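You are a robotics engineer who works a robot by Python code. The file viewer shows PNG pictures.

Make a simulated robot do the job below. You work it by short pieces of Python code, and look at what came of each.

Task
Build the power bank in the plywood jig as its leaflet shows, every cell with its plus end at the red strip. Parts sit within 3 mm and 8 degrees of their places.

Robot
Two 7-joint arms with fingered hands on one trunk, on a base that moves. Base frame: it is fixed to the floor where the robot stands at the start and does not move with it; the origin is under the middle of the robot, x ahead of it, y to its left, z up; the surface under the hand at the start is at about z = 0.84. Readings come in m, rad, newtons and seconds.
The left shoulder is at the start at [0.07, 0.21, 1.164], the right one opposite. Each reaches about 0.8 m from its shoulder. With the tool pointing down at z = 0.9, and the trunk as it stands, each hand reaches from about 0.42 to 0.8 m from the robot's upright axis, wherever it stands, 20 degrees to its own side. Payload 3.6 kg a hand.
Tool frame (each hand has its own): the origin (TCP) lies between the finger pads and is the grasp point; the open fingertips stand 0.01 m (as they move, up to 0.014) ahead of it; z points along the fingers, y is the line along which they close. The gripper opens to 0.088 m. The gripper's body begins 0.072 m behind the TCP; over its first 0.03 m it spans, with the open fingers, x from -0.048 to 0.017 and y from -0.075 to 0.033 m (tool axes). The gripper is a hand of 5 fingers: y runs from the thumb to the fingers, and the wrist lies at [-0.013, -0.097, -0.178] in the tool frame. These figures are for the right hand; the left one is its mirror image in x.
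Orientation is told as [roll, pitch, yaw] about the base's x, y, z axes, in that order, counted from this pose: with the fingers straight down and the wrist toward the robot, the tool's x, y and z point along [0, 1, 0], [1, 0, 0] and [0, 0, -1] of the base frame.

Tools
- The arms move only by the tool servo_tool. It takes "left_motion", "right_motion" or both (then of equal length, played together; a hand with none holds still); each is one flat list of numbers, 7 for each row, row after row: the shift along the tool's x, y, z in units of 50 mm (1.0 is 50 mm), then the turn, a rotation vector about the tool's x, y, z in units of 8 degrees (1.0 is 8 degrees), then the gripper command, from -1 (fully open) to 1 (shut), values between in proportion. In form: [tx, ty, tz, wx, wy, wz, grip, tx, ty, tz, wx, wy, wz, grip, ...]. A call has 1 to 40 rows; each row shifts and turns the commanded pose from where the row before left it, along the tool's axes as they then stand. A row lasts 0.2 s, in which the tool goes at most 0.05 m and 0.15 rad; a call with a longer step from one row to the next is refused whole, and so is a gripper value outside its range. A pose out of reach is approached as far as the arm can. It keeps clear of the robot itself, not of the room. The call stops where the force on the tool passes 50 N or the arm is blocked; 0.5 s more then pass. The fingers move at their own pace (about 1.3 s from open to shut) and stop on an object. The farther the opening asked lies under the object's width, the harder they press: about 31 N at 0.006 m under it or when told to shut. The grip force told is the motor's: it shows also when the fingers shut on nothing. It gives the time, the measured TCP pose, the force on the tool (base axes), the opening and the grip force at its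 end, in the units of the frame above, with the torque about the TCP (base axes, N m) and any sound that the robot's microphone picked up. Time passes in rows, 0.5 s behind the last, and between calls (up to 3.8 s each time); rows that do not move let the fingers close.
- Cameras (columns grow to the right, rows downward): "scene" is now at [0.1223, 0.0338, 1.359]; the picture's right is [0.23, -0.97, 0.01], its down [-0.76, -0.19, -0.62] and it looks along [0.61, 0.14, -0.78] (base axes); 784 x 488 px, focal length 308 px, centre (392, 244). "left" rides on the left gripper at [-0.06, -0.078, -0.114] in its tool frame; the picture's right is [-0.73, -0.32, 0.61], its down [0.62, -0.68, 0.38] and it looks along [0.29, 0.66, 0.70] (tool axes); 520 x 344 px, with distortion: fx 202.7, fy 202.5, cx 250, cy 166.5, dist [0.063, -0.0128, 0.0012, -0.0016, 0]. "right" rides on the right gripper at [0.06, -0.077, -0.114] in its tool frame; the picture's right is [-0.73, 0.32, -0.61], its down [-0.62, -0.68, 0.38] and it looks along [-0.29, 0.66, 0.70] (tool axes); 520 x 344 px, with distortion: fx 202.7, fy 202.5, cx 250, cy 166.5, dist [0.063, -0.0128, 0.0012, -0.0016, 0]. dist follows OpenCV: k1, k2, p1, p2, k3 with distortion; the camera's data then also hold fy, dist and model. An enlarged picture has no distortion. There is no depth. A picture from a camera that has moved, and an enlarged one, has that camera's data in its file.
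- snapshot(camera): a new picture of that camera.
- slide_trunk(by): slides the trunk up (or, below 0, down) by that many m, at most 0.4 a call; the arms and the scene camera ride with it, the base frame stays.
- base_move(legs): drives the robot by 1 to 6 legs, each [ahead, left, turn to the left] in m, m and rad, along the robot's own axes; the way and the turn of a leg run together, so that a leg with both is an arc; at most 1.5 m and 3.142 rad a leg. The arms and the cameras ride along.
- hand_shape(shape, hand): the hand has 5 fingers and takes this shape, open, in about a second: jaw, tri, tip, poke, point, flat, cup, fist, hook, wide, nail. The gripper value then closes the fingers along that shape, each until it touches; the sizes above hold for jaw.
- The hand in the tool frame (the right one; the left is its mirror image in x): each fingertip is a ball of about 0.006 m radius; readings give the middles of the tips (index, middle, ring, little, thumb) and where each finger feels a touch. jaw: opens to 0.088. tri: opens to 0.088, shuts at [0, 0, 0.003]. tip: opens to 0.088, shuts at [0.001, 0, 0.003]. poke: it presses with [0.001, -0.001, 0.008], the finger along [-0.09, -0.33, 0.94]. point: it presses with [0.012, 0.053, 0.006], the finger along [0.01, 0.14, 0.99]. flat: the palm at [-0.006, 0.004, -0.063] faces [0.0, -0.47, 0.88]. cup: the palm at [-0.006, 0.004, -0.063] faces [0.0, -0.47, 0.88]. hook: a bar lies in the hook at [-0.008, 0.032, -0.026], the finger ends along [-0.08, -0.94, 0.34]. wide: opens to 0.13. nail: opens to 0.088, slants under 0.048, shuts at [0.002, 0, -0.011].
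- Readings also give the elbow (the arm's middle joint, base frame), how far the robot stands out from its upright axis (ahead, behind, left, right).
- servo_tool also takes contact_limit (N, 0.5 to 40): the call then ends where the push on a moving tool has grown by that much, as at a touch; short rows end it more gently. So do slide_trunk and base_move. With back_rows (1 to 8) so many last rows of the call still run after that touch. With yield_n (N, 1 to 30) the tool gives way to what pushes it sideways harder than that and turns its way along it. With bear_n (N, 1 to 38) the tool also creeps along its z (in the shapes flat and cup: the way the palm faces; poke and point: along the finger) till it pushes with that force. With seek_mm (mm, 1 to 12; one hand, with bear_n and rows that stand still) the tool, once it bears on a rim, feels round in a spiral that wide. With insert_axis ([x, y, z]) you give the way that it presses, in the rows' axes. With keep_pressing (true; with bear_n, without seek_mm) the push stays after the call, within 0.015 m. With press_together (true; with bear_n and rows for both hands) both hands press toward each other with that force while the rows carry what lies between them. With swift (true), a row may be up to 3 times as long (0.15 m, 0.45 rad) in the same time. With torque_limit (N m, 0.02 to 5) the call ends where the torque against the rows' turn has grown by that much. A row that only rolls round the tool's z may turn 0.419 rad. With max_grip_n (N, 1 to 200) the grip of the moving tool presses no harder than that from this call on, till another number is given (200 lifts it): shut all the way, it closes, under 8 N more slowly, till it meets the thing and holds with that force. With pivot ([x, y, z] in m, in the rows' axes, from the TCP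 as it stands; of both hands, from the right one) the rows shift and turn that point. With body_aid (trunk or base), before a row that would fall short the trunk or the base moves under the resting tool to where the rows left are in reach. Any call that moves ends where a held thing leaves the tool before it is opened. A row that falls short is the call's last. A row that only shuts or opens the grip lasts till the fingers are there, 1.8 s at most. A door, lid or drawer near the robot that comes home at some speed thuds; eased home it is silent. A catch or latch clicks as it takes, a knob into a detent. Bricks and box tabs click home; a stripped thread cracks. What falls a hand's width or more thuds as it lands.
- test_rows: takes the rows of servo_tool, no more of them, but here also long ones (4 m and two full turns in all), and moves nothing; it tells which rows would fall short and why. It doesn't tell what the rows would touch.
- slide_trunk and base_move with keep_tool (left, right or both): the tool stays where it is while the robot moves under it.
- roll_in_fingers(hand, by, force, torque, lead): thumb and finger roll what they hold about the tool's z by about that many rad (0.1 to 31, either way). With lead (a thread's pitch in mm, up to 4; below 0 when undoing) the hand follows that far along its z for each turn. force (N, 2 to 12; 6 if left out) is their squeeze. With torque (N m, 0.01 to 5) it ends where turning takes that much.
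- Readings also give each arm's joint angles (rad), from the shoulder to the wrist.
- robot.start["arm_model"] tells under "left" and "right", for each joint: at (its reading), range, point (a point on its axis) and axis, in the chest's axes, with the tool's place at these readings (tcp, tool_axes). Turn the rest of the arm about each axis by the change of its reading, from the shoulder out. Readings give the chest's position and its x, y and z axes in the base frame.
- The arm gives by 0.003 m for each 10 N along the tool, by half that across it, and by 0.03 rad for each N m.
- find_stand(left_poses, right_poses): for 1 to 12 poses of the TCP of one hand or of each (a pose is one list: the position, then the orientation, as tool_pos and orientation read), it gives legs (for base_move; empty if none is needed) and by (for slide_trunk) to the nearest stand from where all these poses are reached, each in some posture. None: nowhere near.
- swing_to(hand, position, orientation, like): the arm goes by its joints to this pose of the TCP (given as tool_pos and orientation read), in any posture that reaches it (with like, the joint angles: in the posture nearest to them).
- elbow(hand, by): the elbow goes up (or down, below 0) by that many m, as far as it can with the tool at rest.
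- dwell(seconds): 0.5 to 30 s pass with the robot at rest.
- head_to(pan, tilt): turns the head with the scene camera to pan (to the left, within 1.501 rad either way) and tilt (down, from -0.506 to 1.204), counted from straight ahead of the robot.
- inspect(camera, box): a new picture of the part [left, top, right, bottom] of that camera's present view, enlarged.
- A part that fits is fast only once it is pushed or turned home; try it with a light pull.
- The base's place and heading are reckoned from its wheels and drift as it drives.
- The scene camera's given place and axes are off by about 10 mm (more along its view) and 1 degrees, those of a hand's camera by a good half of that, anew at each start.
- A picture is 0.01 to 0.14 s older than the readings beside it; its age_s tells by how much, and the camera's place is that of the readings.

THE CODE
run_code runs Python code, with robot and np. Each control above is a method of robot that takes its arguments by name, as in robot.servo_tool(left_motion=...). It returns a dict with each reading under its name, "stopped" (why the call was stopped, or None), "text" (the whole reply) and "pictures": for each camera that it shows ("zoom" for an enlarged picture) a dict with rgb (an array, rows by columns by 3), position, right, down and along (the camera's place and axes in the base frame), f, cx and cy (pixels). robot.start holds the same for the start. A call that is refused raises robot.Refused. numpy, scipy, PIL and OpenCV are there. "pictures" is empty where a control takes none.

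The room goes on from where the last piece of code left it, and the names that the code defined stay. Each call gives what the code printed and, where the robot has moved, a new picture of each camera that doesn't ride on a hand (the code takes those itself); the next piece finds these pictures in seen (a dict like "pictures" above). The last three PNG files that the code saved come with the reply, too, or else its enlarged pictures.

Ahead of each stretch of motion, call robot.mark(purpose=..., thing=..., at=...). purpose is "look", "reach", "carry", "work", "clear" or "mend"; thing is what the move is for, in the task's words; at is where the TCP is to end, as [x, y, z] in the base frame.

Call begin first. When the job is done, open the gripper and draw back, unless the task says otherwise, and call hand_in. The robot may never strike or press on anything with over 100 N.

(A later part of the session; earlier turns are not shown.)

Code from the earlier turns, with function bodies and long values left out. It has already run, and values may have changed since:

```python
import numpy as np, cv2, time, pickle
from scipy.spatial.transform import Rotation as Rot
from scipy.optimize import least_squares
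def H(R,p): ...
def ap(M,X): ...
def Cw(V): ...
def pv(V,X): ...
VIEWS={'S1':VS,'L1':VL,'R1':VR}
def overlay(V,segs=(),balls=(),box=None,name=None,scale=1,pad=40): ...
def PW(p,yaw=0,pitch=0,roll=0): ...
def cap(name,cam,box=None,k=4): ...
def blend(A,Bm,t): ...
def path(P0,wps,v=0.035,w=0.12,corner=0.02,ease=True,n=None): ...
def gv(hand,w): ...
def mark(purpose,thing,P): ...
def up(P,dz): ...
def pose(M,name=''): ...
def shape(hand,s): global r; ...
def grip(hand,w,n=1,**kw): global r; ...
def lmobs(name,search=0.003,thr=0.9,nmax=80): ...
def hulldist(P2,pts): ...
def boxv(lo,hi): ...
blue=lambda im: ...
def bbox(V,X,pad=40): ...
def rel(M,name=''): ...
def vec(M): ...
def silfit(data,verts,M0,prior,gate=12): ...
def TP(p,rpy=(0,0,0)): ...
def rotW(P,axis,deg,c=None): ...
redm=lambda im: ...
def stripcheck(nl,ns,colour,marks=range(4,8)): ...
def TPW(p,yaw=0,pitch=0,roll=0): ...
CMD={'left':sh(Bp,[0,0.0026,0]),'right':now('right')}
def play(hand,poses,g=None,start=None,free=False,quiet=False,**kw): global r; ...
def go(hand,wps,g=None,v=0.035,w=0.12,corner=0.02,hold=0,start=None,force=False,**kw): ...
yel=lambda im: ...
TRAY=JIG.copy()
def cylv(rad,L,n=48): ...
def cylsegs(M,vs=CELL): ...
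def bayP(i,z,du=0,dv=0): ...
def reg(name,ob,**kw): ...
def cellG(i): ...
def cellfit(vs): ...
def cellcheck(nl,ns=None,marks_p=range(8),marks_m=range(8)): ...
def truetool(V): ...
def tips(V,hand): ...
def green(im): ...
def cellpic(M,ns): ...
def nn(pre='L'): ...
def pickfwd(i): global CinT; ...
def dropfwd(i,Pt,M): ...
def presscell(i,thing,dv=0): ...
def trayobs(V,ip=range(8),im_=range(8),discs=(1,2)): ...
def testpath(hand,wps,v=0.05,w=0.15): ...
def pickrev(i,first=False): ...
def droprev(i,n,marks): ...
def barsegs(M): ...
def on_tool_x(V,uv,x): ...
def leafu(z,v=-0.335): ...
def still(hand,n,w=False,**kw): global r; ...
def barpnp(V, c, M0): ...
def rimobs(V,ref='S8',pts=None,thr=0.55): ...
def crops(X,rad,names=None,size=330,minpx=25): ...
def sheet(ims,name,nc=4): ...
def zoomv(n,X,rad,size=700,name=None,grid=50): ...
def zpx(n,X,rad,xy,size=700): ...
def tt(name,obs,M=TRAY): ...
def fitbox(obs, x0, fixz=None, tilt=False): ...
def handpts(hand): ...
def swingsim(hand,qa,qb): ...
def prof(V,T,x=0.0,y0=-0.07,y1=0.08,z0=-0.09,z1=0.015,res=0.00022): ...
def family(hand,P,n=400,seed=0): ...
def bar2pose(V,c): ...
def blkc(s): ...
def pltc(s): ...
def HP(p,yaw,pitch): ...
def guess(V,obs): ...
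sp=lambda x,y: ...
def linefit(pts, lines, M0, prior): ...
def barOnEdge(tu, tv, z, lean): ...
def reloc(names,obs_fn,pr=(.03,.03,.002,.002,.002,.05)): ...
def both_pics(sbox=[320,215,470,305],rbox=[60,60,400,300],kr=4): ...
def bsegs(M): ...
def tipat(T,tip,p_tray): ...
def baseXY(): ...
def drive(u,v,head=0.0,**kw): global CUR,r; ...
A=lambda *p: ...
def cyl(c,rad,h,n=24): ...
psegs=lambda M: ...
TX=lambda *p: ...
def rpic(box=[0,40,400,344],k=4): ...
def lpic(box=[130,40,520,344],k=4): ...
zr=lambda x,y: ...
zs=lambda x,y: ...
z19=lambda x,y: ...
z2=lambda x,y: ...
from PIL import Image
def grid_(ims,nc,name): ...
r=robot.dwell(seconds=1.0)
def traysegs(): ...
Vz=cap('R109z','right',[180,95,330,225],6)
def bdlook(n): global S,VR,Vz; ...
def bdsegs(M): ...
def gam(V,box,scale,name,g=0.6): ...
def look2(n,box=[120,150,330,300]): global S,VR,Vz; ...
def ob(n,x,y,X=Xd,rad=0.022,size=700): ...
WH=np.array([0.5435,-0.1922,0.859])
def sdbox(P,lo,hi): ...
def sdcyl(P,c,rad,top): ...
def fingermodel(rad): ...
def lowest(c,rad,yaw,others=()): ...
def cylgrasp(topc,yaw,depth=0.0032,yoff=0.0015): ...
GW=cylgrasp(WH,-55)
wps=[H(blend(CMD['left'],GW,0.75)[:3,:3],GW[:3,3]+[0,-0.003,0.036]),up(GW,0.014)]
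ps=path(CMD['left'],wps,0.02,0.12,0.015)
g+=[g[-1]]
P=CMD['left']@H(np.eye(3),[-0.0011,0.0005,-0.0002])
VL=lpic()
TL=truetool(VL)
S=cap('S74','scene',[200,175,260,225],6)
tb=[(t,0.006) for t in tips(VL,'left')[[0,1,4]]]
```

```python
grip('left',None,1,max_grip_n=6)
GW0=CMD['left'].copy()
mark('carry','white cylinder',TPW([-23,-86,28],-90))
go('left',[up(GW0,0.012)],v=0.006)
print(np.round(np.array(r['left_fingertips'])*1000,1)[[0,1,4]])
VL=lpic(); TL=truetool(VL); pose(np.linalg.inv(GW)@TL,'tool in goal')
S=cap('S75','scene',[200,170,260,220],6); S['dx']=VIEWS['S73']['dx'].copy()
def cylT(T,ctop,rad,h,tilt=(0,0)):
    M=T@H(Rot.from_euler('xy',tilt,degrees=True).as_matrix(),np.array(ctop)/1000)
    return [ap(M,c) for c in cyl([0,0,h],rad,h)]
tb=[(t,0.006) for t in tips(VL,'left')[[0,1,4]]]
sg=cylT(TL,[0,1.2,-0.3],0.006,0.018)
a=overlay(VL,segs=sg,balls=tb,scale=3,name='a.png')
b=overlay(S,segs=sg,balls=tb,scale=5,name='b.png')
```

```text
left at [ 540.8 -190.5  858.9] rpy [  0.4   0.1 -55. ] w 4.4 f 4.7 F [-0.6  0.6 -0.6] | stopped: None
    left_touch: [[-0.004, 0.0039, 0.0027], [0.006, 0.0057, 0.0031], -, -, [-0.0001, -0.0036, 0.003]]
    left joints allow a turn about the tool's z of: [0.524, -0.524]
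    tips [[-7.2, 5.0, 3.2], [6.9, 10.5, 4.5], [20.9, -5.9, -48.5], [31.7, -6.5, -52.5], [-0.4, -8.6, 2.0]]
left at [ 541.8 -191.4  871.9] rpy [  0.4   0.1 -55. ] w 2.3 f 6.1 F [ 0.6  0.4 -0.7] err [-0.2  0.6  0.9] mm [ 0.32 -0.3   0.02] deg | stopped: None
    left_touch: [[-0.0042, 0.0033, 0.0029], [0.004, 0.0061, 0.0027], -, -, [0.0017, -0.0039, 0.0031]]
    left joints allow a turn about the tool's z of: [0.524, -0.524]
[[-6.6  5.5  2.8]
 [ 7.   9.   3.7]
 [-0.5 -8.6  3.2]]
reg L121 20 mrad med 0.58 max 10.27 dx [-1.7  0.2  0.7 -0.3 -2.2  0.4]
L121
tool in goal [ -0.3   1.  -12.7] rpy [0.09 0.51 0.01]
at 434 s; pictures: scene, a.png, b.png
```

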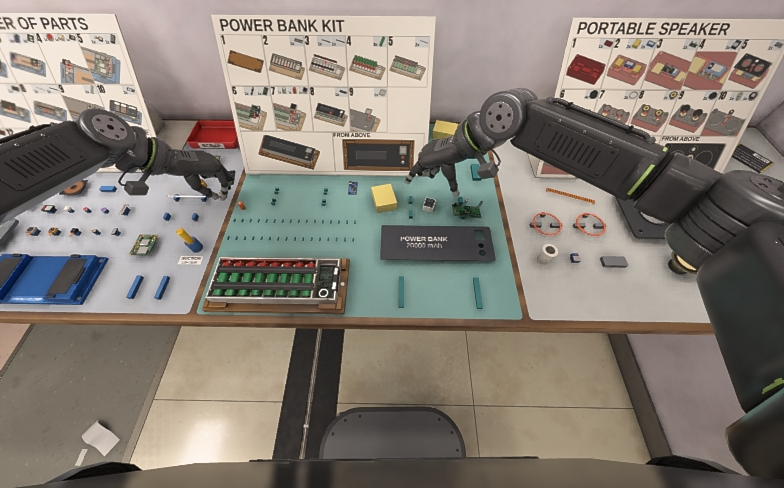

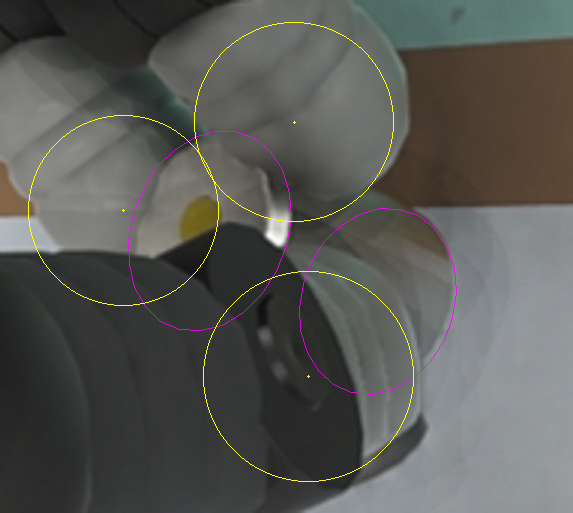

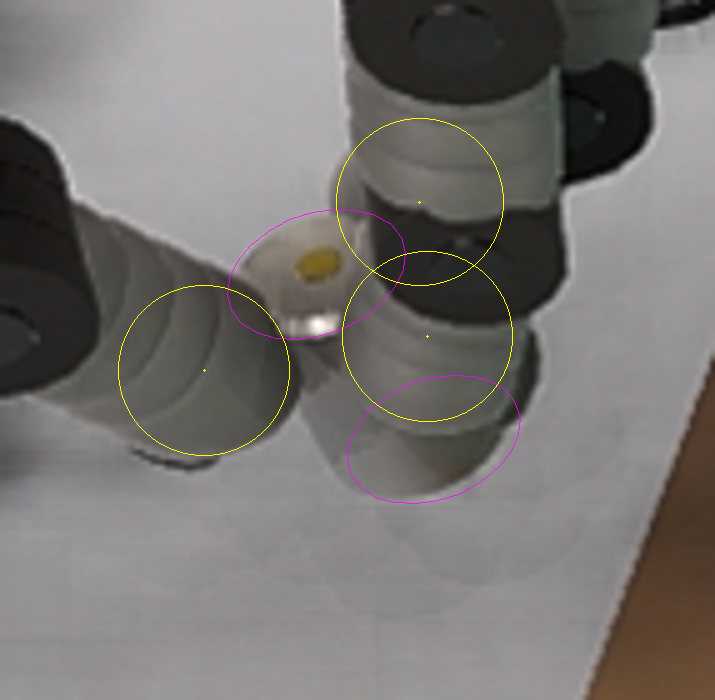

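```python
CW=np.array([0.3,1.2,-0.5])
def toolfor(ctop_tray,yaw,c=CW):
    R=TPW([0,0,0],yaw); return tipat(R,np.array(c)/1000,ctop_tray)
CMD['left']=TL.copy()
HW=toolfor([-23,-87.4,36],-90)
P0=CMD['left']
W1=H(blend(P0,HW,0.1)[:3,:3],[0.535,-0.2,0.902]); W2=H(HW[:3,:3],[0.335,-0.425,0.905])
wps=[W1,W2,HW]
print(testpath('left',wps))
go('left',wps,v=0.026,w=0.1,corner=0.02)
print(np.round(np.array(r['left_fingertips'])*1000,1)[[0,1,4]])
def lookL(n,box=[200,130,350,260]):
    global VL,Vz,S,TL
    VL=lpic(); S=cap('S%d'%n,'scene',[190,200,420,335],6); reg('S%d'%n,lmobs('S%d'%n)+trayobs(S,(),(),(1,2)))
    TL=truetool(VL); rel(TL,'tool'); print('tips',np.round(ap(np.linalg.inv(TRAY),tips(VL,'left'))*1000,1)[[0,1,4]].tolist())
lookL(76)
sg=cylT(TL,CW,0.006,0.018); rings=[c for c in (ap(TRAY,cyl([-0.023,-0.0874,0.0112],0.0063,0)[0]),ap(TRAY,cyl([-0.023,-0.0874,0.0112],0.00765,0)[0]))]
p=pv(VL,TX(-23,-87.4,22)); a=overlay(VL,segs=sg+rings+traysegs(),box=[int(p[0]-200),int(p[1]-200),int(p[0]+200),int(p[1]+200)],scale=2.5,name='a.png')
p=pv(S,TX(-23,-87.4,22)); b=overlay(S,segs=sg+rings+traysegs(),box=[int(p[0]-100),int(p[1]-100),int(p[0]+100),int(p[1]+100)],scale=5,name='b.png')
```

```text
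8 every row is in reach
True
left at [ 323.5 -438.5  889.2] rpy [  0.   -0.5 -90.2] w 4.5 f 6.3 F [-0.2  0.6  0.3] err [-1.5 -0.1  3. ] mm [-0.46 -0.04 -0.06] deg | stopped: None
    left_touch: [[-0.0042, 0.003, 0.0029], [0.0054, 0.0065, 0.0026], -, -, [0.0007, -0.0042, 0.0021]]
    left joints allow a turn about the tool's z of: [3.142, -1.396]
[[-6.6  5.5  2.8]
 [ 7.   9.   3.7]
 [-0.4 -8.3  2.2]]
reg L122 no landmarks
L122
reg S76 2 mrad med 0.07 max 0.08 dx [ 0.1  0.1  0.1 -0.5  0.7 -0.1]
tool in tray [-24.9 -85.5  36.3] rpy [179.65  -0.13   0.11]
tips [[-31.5, -91.0, 33.5], [-17.9, -94.5, 32.7], [-25.3, -77.2, 34.0]]
at 449 s; pictures: scene, a.png, b.png
```

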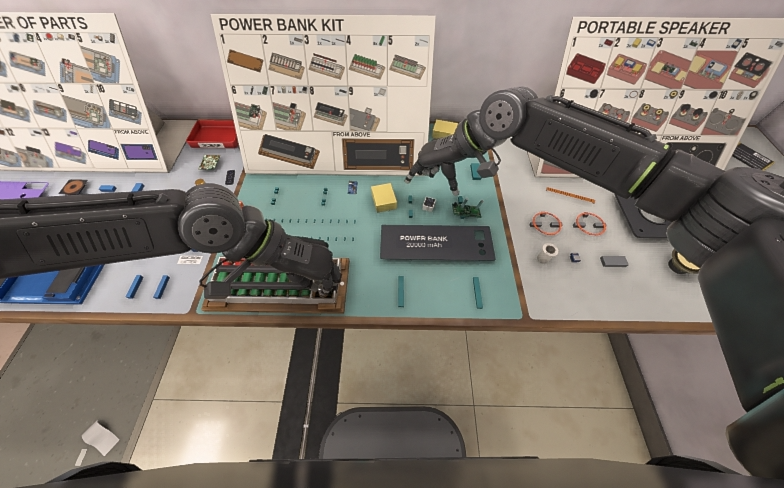

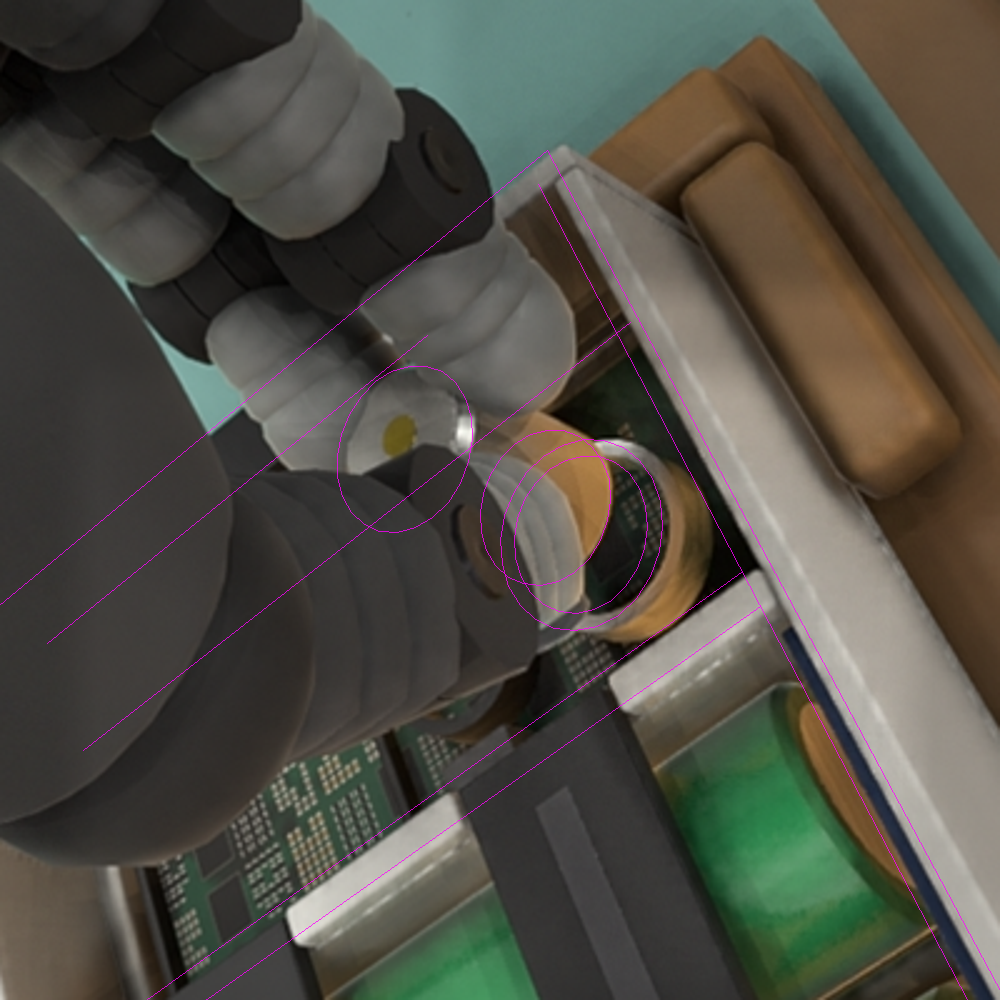

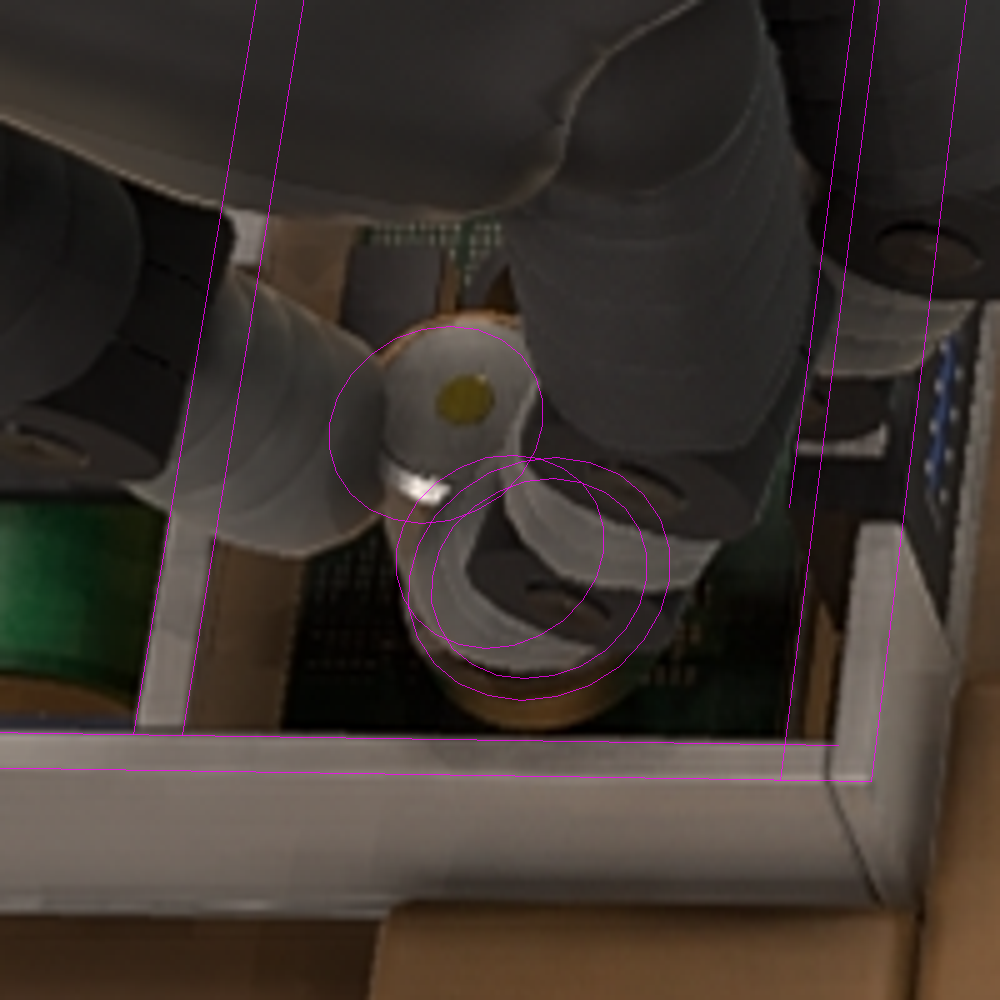

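```python
p=pv(VL,TX(-23,-87.4,22)); bxL=[int(p[0]-200),int(p[1]-200)]
p=pv(S,TX(-23,-87.4,22)); bxS=[int(p[0]-100),int(p[1]-100)]
fL=lambda x,y:np.array([bxL[0]+(x+.5)/2.5-.5,bxL[1]+(y+.5)/2.5-.5]); fS=lambda x,y:np.array([bxS[0]+(x+.5)/5-.5,bxS[1]+(y+.5)/5-.5])
def curveres(V,pts3,uv):
    P=pv(V,pts3); a=P[:-1]; d=P[1:]-a; t=np.clip(((uv-a)*d).sum(1)/((d*d).sum(1)+1e-12),0,1); e=uv-(a+d*t[:,None]); i=np.argmin((e*e).sum(1))
    return (d[i,0]*e[i,1]-d[i,1]*e[i,0])/np.linalg.norm(d[i])
def regc(V,pts,curves,pr=(0.001,0.002),sig=0.0006):
    def f(x):
        V['dx']=x; k=V['K'][0,0]*sig
        e=[(pv(V,X)-uv)/k for X,uv in pts]+[[curveres(V,C,uv)/k] for C,uv in curves]
        return np.concatenate(e+[x/np.array([pr[0]]*3+[pr[1]]*3)])
    s=least_squares(f,np.zeros(6),x_scale=1e-3,loss='soft_l1'); V['dx']=s.x; print('regc',np.round(s.x*1000,1),'res',np.round(s.fun[:-6],1))
Ln=lambda *ps:np.array([TX(*p) for p in ps])
FO=Ln((-39.7,-120,22.4),(-39.7,110,22.4)); FI=Ln((-37.6,-120,22.4),(-37.6,110,22.4)); DR=Ln((-40,-71.2,22.4),(40,-71.2,22.4)); DL=Ln((-40,-68.4,22.4),(40,-68.4,22.4)); EO=Ln((-45,-110.6,22.4),(45,-110.6,22.4))
SRo=ap(TRAY,cyl([-0.023,-0.0874,0.0112],0.00765,0,n=72)[0]); SRi=ap(TRAY,cyl([-0.023,-0.0874,0.0112],0.0063,0,n=72)[0])
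Lz=cap('L122z','left',[225,140,325,240],6)
Image.fromarray(Lz['img']).resize((1500,1500),Image.BICUBIC).save('a.png')
```

```text
at 451 s; pictures: a.png
```

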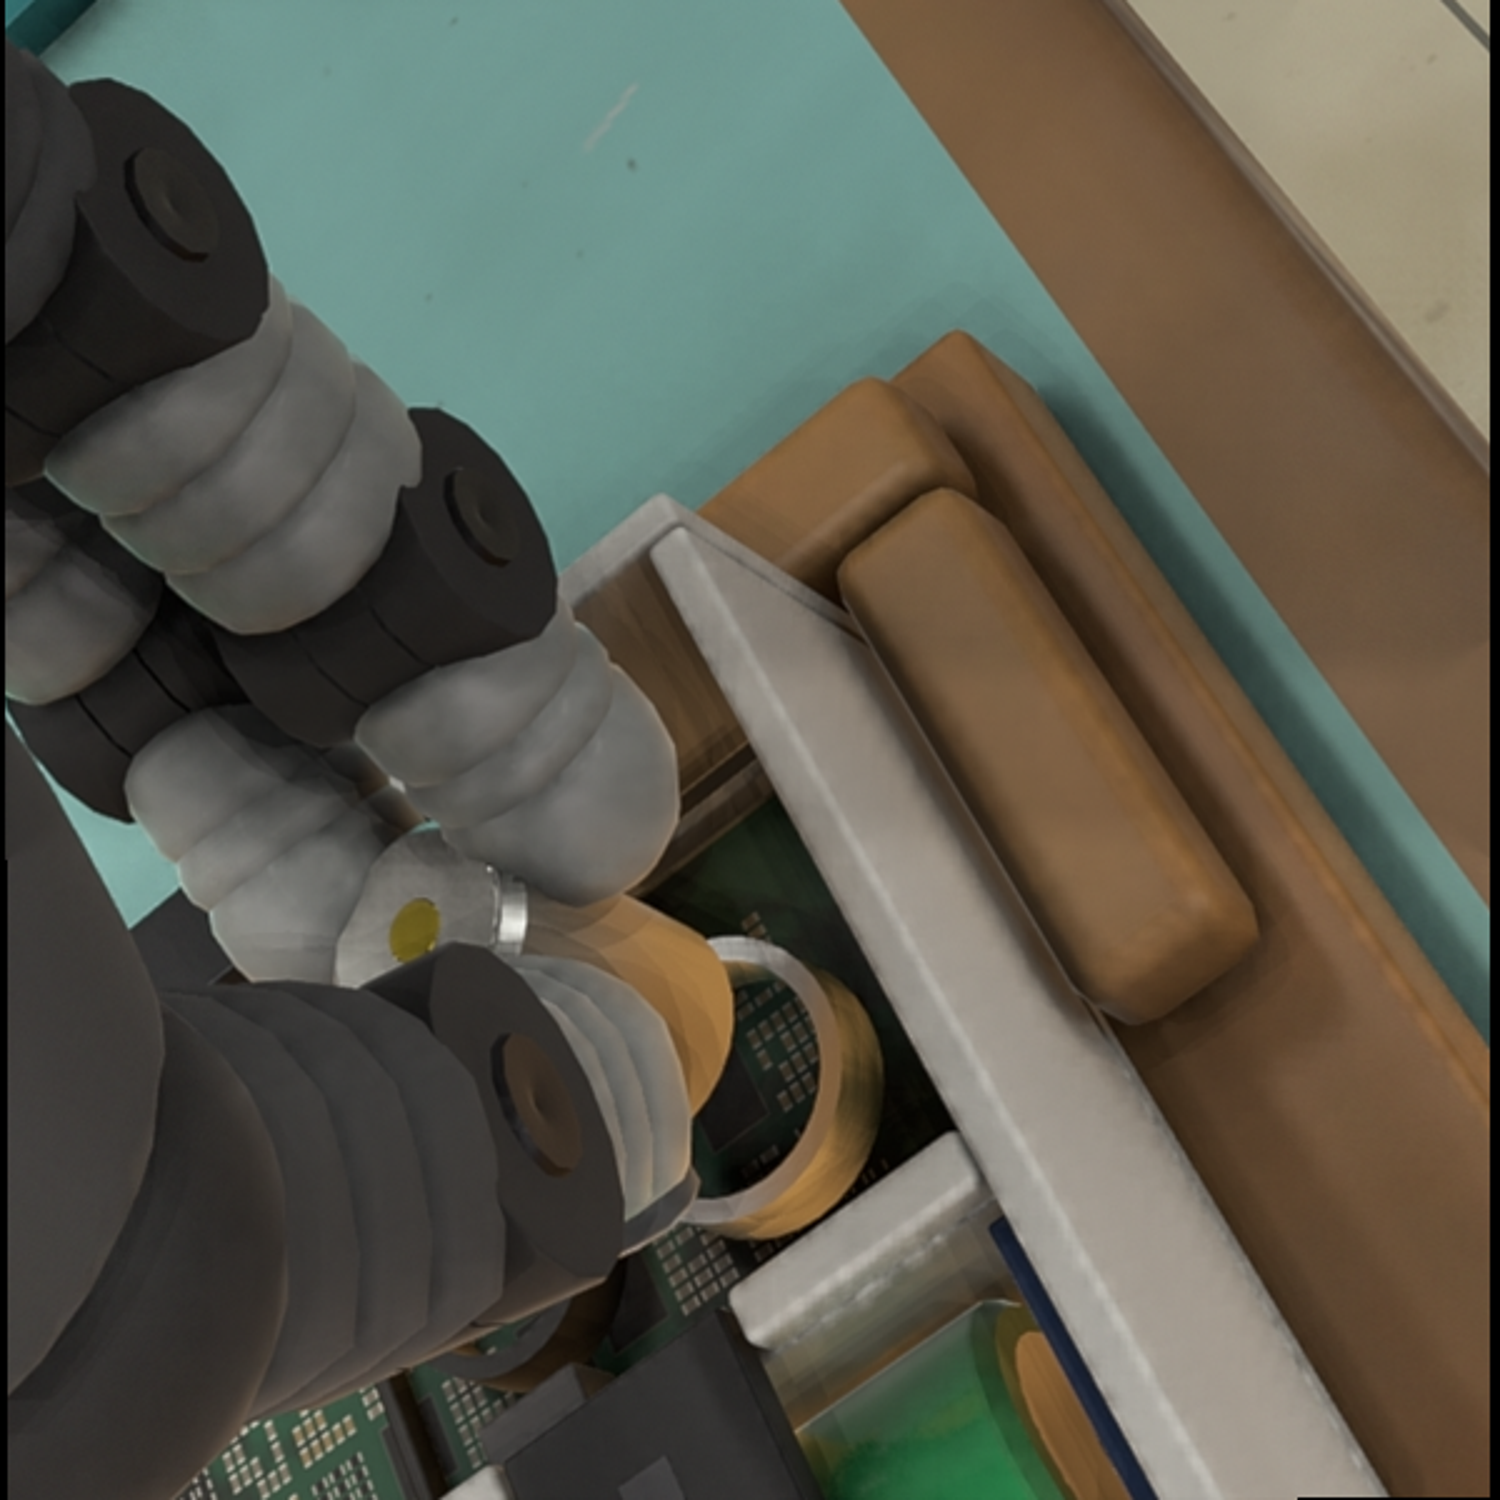

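```python
fz=lambda x,y:np.array([(x+.5)/2.5-.5,(y+.5)/2.5-.5])
regc(Lz,[],[(FI,fz(652,552)),(FI,fz(776,795)),(FI,fz(1150,1497)),(FI,fz(960,1140)),(EO,fz(565,572)),(EO,fz(660,496)),(DR,fz(735,1290)),(DR,fz(945,1133)),(DR,fz(450,1492)),
  (SRi,fz(819,1060)),(SRi,fz(745,961)),(SRi,fz(715,1198)),(SRi,fz(795,1150)),(SRi,fz(795,990)),(SRo,fz(740,937)),(SRo,fz(715,1226))])
VL['dx']=Lz['dx'].copy(); TL=truetool(VL); rel(TL,'tool')
dot=tt('dot',[(Lz,fz(414,929)),(S,fS(465,400))])
print('in tool',np.round(ap(np.linalg.inv(TL),dot)*1000,1))
def cylW(ctop,cbot,rad,cham=0.0):
    ax=(ctop-cbot)/np.linalg.norm(ctop-cbot); R=Rot.align_vectors([ax],[[0,0,1]])[0].as_matrix()
    ring=cyl([0,0,0],rad,0,n=72)[0]@R.T
    return [ctop-ax*cham+ring,cbot+ax*cham+ring]
def sil(V,ctop,cbot,rad):
    o=Cw(V)[:3,3]; ax=(ctop-cbot)/np.linalg.norm(ctop-cbot); d=o-ctop; d-=ax*(d@ax); L=np.linalg.norm(d); d/=L; n=np.cross(ax,d); c_=rad/L; s_=np.sqrt(1-c_*c_)
    return [np.array([ctop+rad*(d*c_+sg*n*s_),cbot+rad*(d*c_+sg*n*s_)]) for sg in (1,-1)]
def cylall(V,ct,cb,rad,cham=0.0008): return cylW(ct,cb,rad,cham)+sil(V,ct,cb,rad)
ct=dot-[0,0,0.0002]; cb=ct-[0,0,0.018]
overlay(Lz,segs=cylall(Lz,ct,cb,0.006)+[SRo,SRi,FI,DR],box=[100,280,400,530],scale=4,name='a.png')
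overlay(S,segs=cylall(S,ct,cb,0.006)+[SRo,SRi,FI,DR],box=[bxS[0]+50,bxS[1]+50,bxS[0]+160,bxS[1]+160],scale=9,name='b.png')
```

```text
regc [-0.4  0.4  1.3  1.  -5.2 -0.5] res [-1.3  1.  -0.   0.4  1.3  0.2  1.1  4.1  2.   3.4 -0.3  1.8  5.   2.5 -1.8  2.6]
tool in tray [-23.5 -86.5  36. ] rpy [179.41  -0.29   0.21]
dot [-23.4 -88.2  37.1] res [1.5 0.6]
in tool [ 0.1  1.7 -1.1]
at 451 s; pictures: a.png, b.png
```

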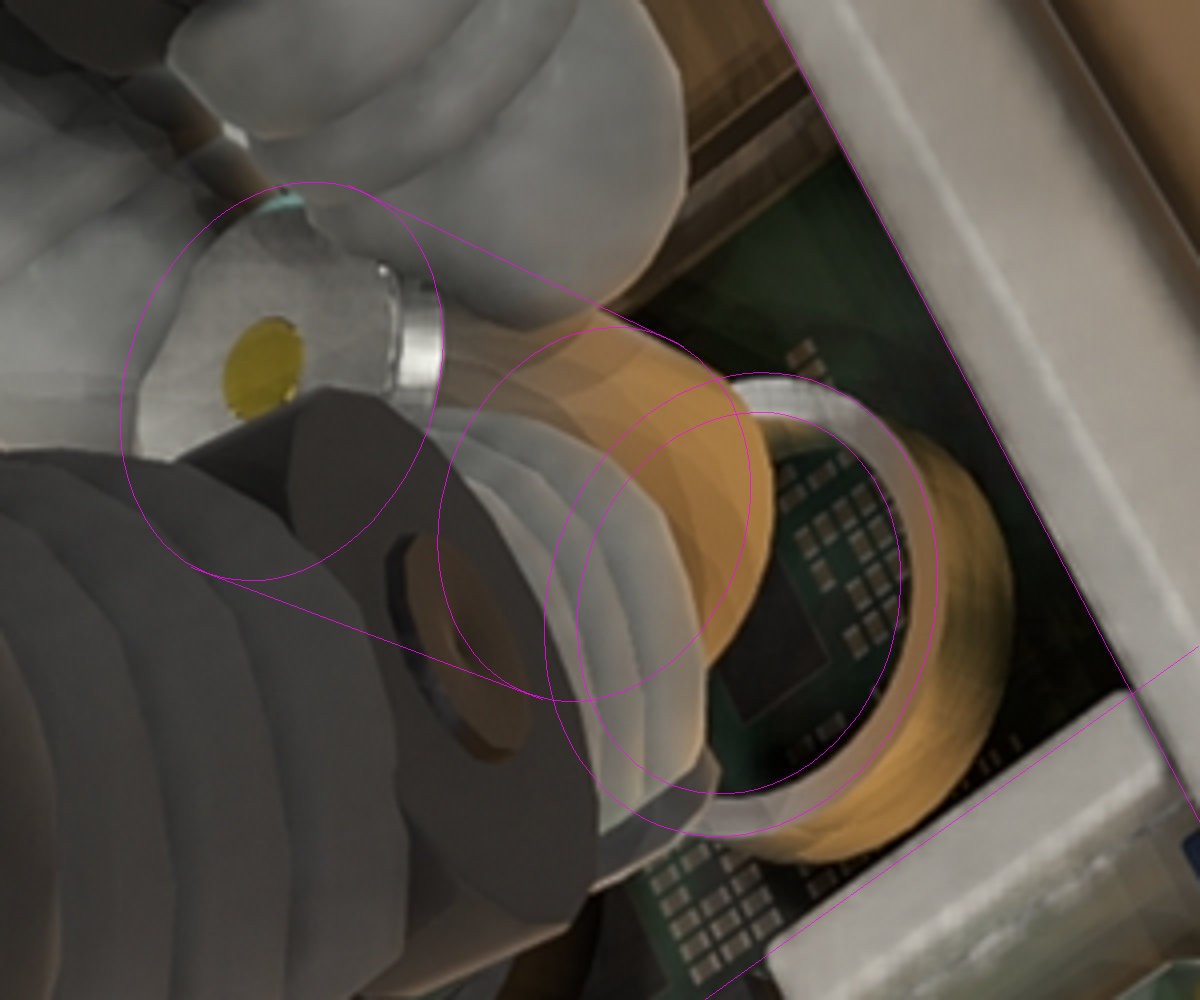

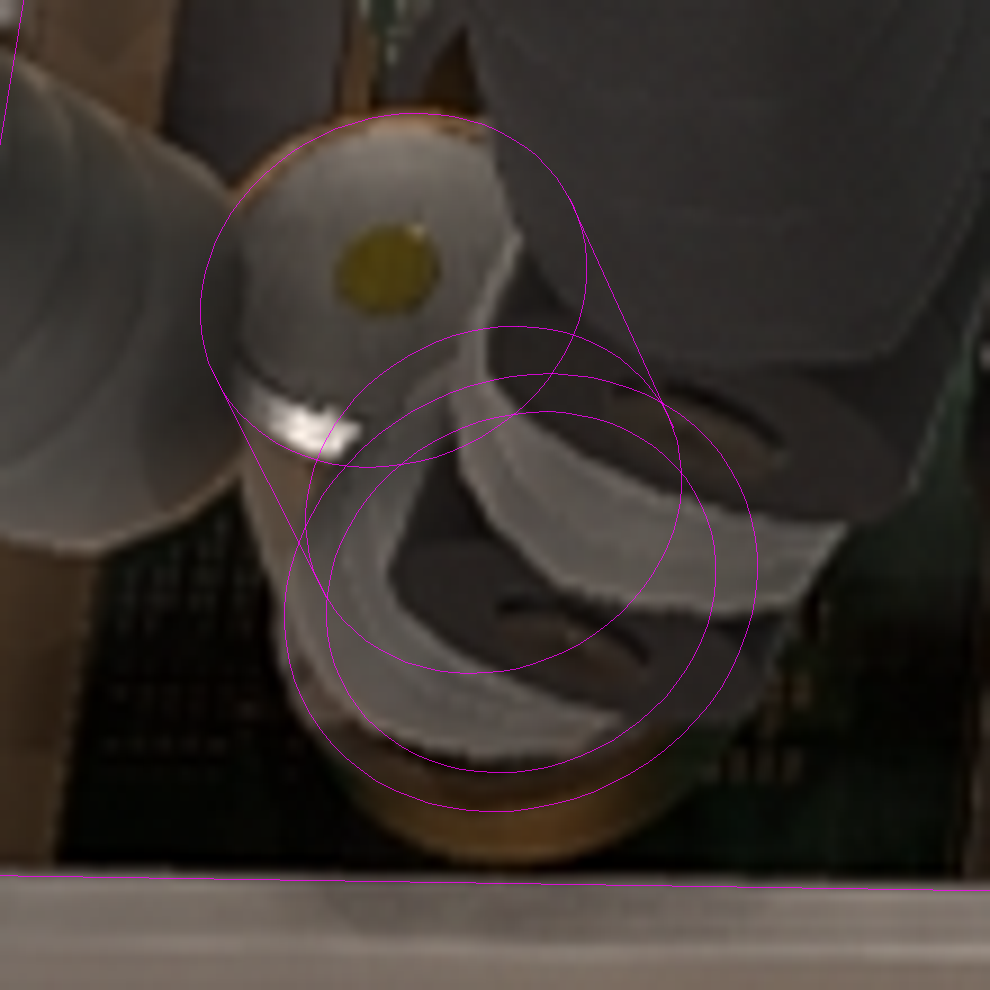

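```python
f1=lambda x,y:np.array([100+(x+.5)/4-.5,280+(y+.5)/4-.5]); f2=lambda x,y:np.array([bxS[0]+50+(x+.5)/9-.5,bxS[1]+50+(y+.5)/9-.5])
def fitcyl(ct,rad,h,sils,arcs,cham=0.0005):
    def mk(x):
        d=np.array([x[0],x[1],-np.sqrt(max(h*h-x[0]**2-x[1]**2,1e-9))]); return ct+d
    def f(x):
        cb=mk(x); e=[]
        for V,uv in sils: e.append(min([curveres(V,c,uv) for c in sil(V,ct,cb,rad)],key=abs)/V['K'][0,0]*np.linalg.norm(Cw(V)[:3,3]-ct)*1000)
        for V,uv in arcs: e.append(curveres(V,cylW(ct,cb,rad,cham)[1],uv)/V['K'][0,0]*np.linalg.norm(Cw(V)[:3,3]-ct)*1000)
        return np.array(e)
    s=least_squares(f,np.zeros(2),x_scale=1e-3); print('foot offset',np.round(s.x*1000,2),'res mm',np.round(s.fun,2)); return mk(s.x)
cb=fitcyl(ct,0.006,0.018,[(Lz,f1(600,308)),(Lz,f1(690,352)),(S,f2(241,470)),(S,f2(262,550)),(S,f2(281,620))],[(Lz,f1(745,400)),(Lz,f1(773,490)),(Lz,f1(752,590)),(Lz,f1(712,660))])
print(ap(np.linalg.inv(TRAY),np.array([ct,cb]))*1000)
overlay(Lz,segs=cylall(Lz,ct,cb,0.006,0.0005)+[SRo,SRi,FI,DR],box=[100,280,400,530],scale=3,name='a.png')
overlay(S,segs=cylall(S,ct,cb,0.006,0.0005)+[SRo,SRi,FI,DR],box=[bxS[0]+50,bxS[1]+50,bxS[0]+160,bxS[1]+160],scale=7,name='b.png')
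```

```text
foot offset [-0.57  1.18] res mm [-0.06 -0.07 -0.04  0.08  0.16 -0.06 -0.1  -0.21 -0.12]
[[-23.417  -88.1841  36.9108]
 [-23.9883 -87.0033  18.9586]]
at 451 s; pictures: a.png, b.png
```

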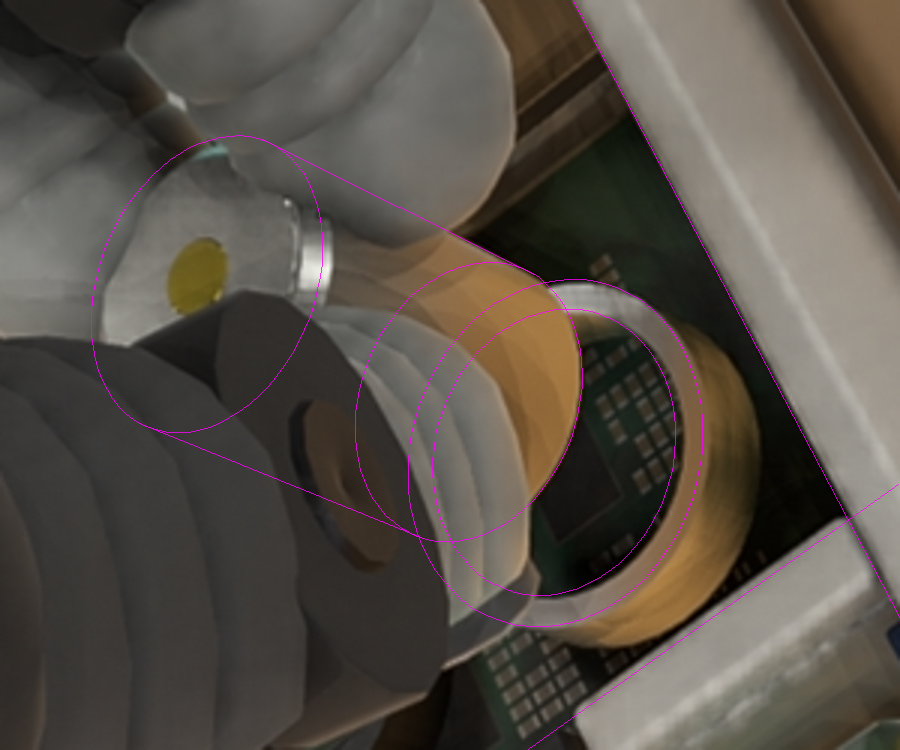

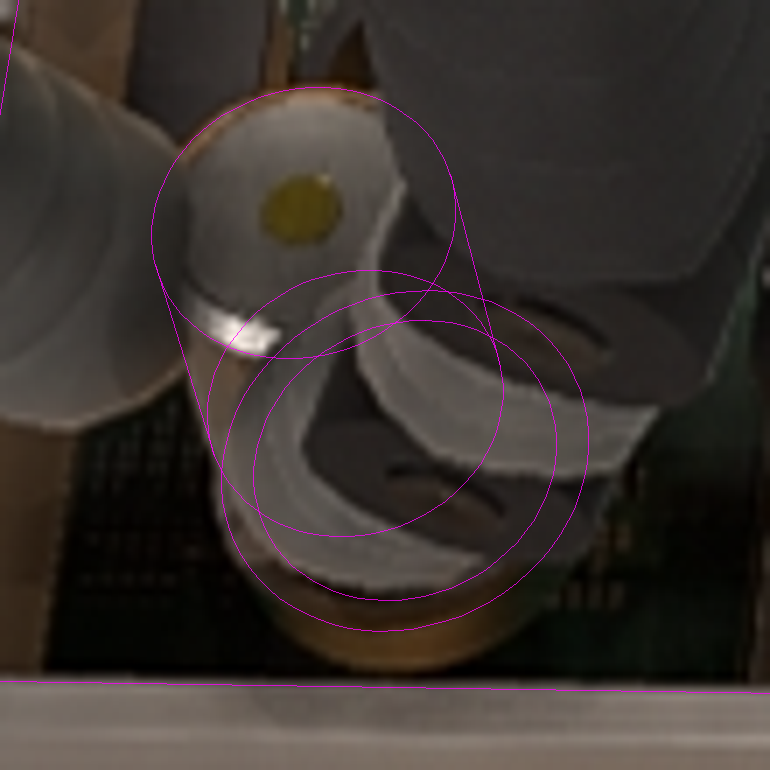

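```python
CT_=ap(np.linalg.inv(TL),ct); CB_=ap(np.linalg.inv(TL),cb)
CMD['left']=TL.copy()
Rk=TL.copy()
Rk[:3,:3]=Rot.from_rotvec(np.radians([-1.0,-1.2,0])).as_matrix()@TL[:3,:3]
print('lean after',Rk[:3,:3]@(CB_-CT_)*1000)
G=tipat(Rk,CB_,[-23,-87.4,12.2])
go('left',[G],v=0.003,w=0.02,contact_limit=2.5)
print(np.round(np.array(r['left_fingertips'])*1000,1)[[0,1,4]])
SRo=ap(TRAY,cyl([-0.023,-0.0874,0.0109],0.00765,0,n=72)[0]); SRi=ap(TRAY,cyl([-0.023,-0.0874,0.0109],0.0063,0,n=72)[0])
def lookL(n,X=(-23,-87.4,20)):
    global Lz,S,fz,f2
    Lz=cap('Lz%d'%n,'left',[225,160,325,260],6); Lz['dx']=VL['dx'].copy()
    S=cap('S%d'%n,'scene',[190,200,420,335],6); S['dx']=VIEWS['S76']['dx'].copy(); reg('S%d'%n,lmobs('S%d'%n)+trayobs(S,(),(),(1,2)))
    T=truetool(Lz); rel(T,'tool'); c1=ap(T,CT_); c2=ap(T,CB_); print('pred top/foot',np.round(ap(np.linalg.inv(TRAY),np.array([c1,c2]))*1000,1).tolist())
    return T,c1,c2
def showL(c1,c2,rad,rings,X=(-23,-87.4,20)):
    global fz,f2
    p=pv(Lz,TX(*X)); b1=[int(p[0]-170),int(p[1]-190),int(p[0]+190),int(p[1]+170)]
    overlay(Lz,segs=cylall(Lz,c1,c2,rad,0.0005)+rings+[FI,DR,EO],box=b1,scale=3.5,name='a.png')
    p=pv(S,TX(*X)); b2=[int(p[0]-65),int(p[1]-60),int(p[0]+65),int(p[1]+60)]
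    overlay(S,segs=cylall(S,c1,c2,rad,0.0005)+rings+[FI,DR,EO],box=b2,scale=8,name='b.png')
    fz=lambda x,y:np.array([b1[0]+(x+.5)/3.5-.5,b1[1]+(y+.5)/3.5-.5]); f2=lambda x,y:np.array([b2[0]+(x+.5)/8-.5,b2[1]+(y+.5)/8-.5])
T,c1,c2=lookL(77); showL(c1,c2,0.006,[SRo,SRi])
```

```text
lean after [ -0.1919   0.8687 -17.978 ]
left at [ 324.5 -436.8  880.9] rpy [  1.1  -0.9 -90.2] w 4.7 f 5.7 F [ 0.4 -0.9 -0.2] err [-1.  2.  1.] mm [ 0.68  0.36 -0.19] deg | stopped: None
    left_touch: [[-0.0042, 0.0034, 0.0031], [0.0046, 0.006, 0.0029], -, -, [0.0009, -0.0033, 0.0024]]
    left joints allow a turn about the tool's z of: [3.316, -1.396]
[[-6.6  5.5  2.8]
 [ 7.1 10.3  2.9]
 [-0.4 -8.3  2.2]]
reg S77 no landmarks
tool in tray [-21.5 -86.6  29. ] rpy [178.7   -1.24   0.03]
pred top/foot [[-21.4, -88.2, 30.0], [-21.7, -87.3, 12.0]]
at 457 s; pictures: scene, a.png, b.png
```

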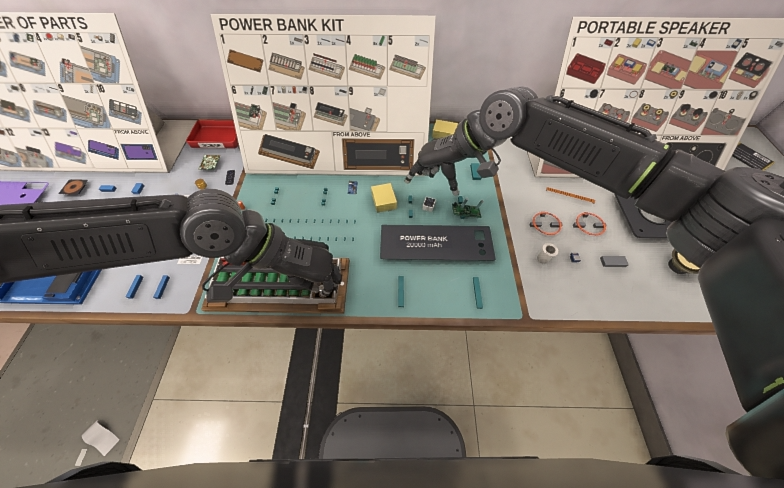

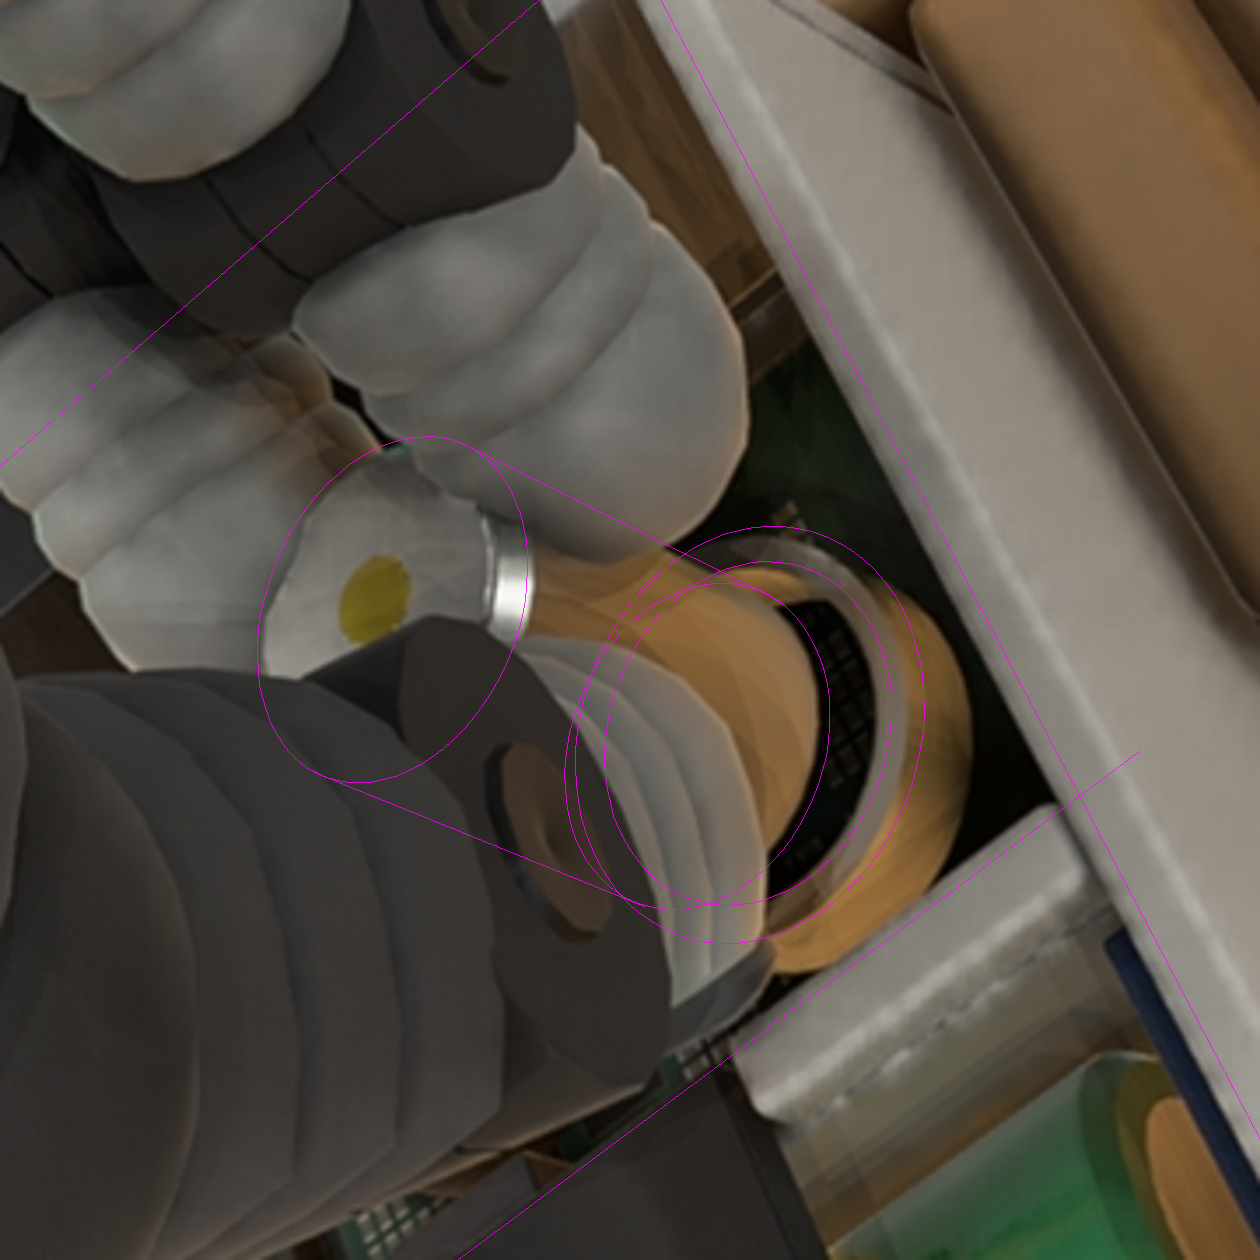

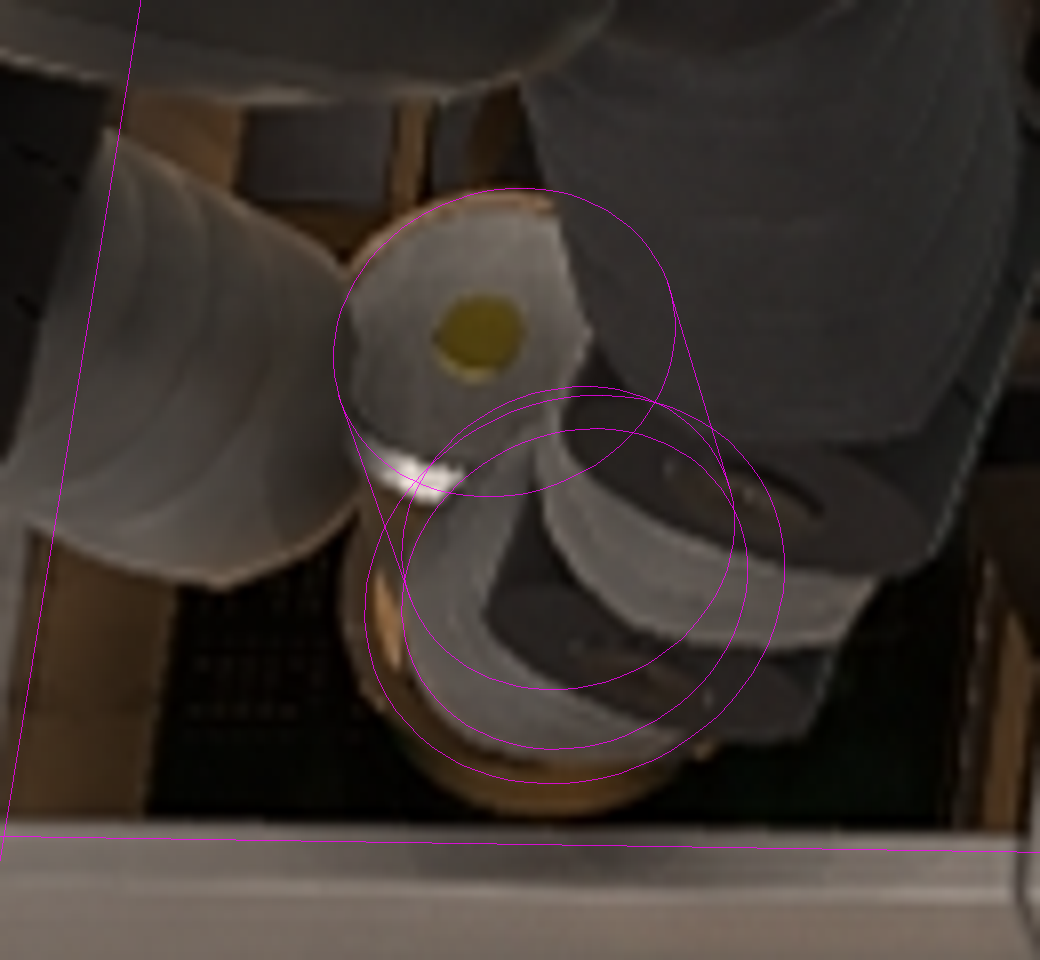

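```python
regc(S,[],[(FI,f2(100,821)),(FI,f2(500,826)),(FI,f2(950,834)),(DR,f2(27,530)),(DR,f2(8,700)),(SRo,f2(342,590)),(SRo,f2(360,690))],pr=(0.001,0.001))
regc(Lz,[],[(FI,fz(642,3)),(FI,fz(800,322)),(FI,fz(1058,812)),(FI,fz(1250,1180)),(DR,fz(745,1020)),(DR,fz(1040,806)),
  (SRi,fz(875,715)),(SRi,fz(760,567)),(SRi,fz(845,610)),(SRi,fz(840,845)),(SRi,fz(785,895)),(SRo,fz(760,536)),(SRo,fz(907,715))])
T=truetool(Lz); rel(T,'tool')
dot=tt('dot',[(Lz,fz(374,600)),(S,f2(480,336))]); print('in tool',np.round(ap(np.linalg.inv(T),dot)*1000,1))
ct=dot-[0,0,0.0002]
cb=fitcyl(ct,0.006,0.018,[(Lz,fz(668,548)),(Lz,fz(745,585)),(S,f2(358,510)),(S,f2(377,570))],[(Lz,fz(795,632)),(Lz,fz(819,715)),(Lz,fz(803,795)),(Lz,fz(772,845))])
print(ap(np.linalg.inv(TRAY),np.array([ct,cb]))*1000)
showL(ct,cb,0.006,[SRo,SRi])
```

```text
regc [ 0.6  0.5  0.  -0.2  0.3 -0.1] res [ 0.2  0.3  0.2 -0.2  0.8  0.1  1. ]
regc [ 0.2 -0.4 -1.9  0.6 -8.1 -0.1] res [-0.4  2.2  0.8  0.4  3.2  1.2  0.3  0.9  1.6  3.7  3.7 -0.7  0.5]
tool in tray [-23.1 -84.9  31.3] rpy [178.62  -1.37   0.1 ]
dot [-21.9 -88.3  30.1] res [1.4 0.6]
in tool [1.2 3.4 1.3]
foot offset [-0.06  1.01] res mm [-0.02 -0.1   0.02  0.11 -0.11 -0.06 -0.03 -0.06]
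[[-21.9341 -88.3109  29.9275]
 [-21.9934 -87.2995  11.9561]]
at 457 s; pictures: a.png, b.png
```

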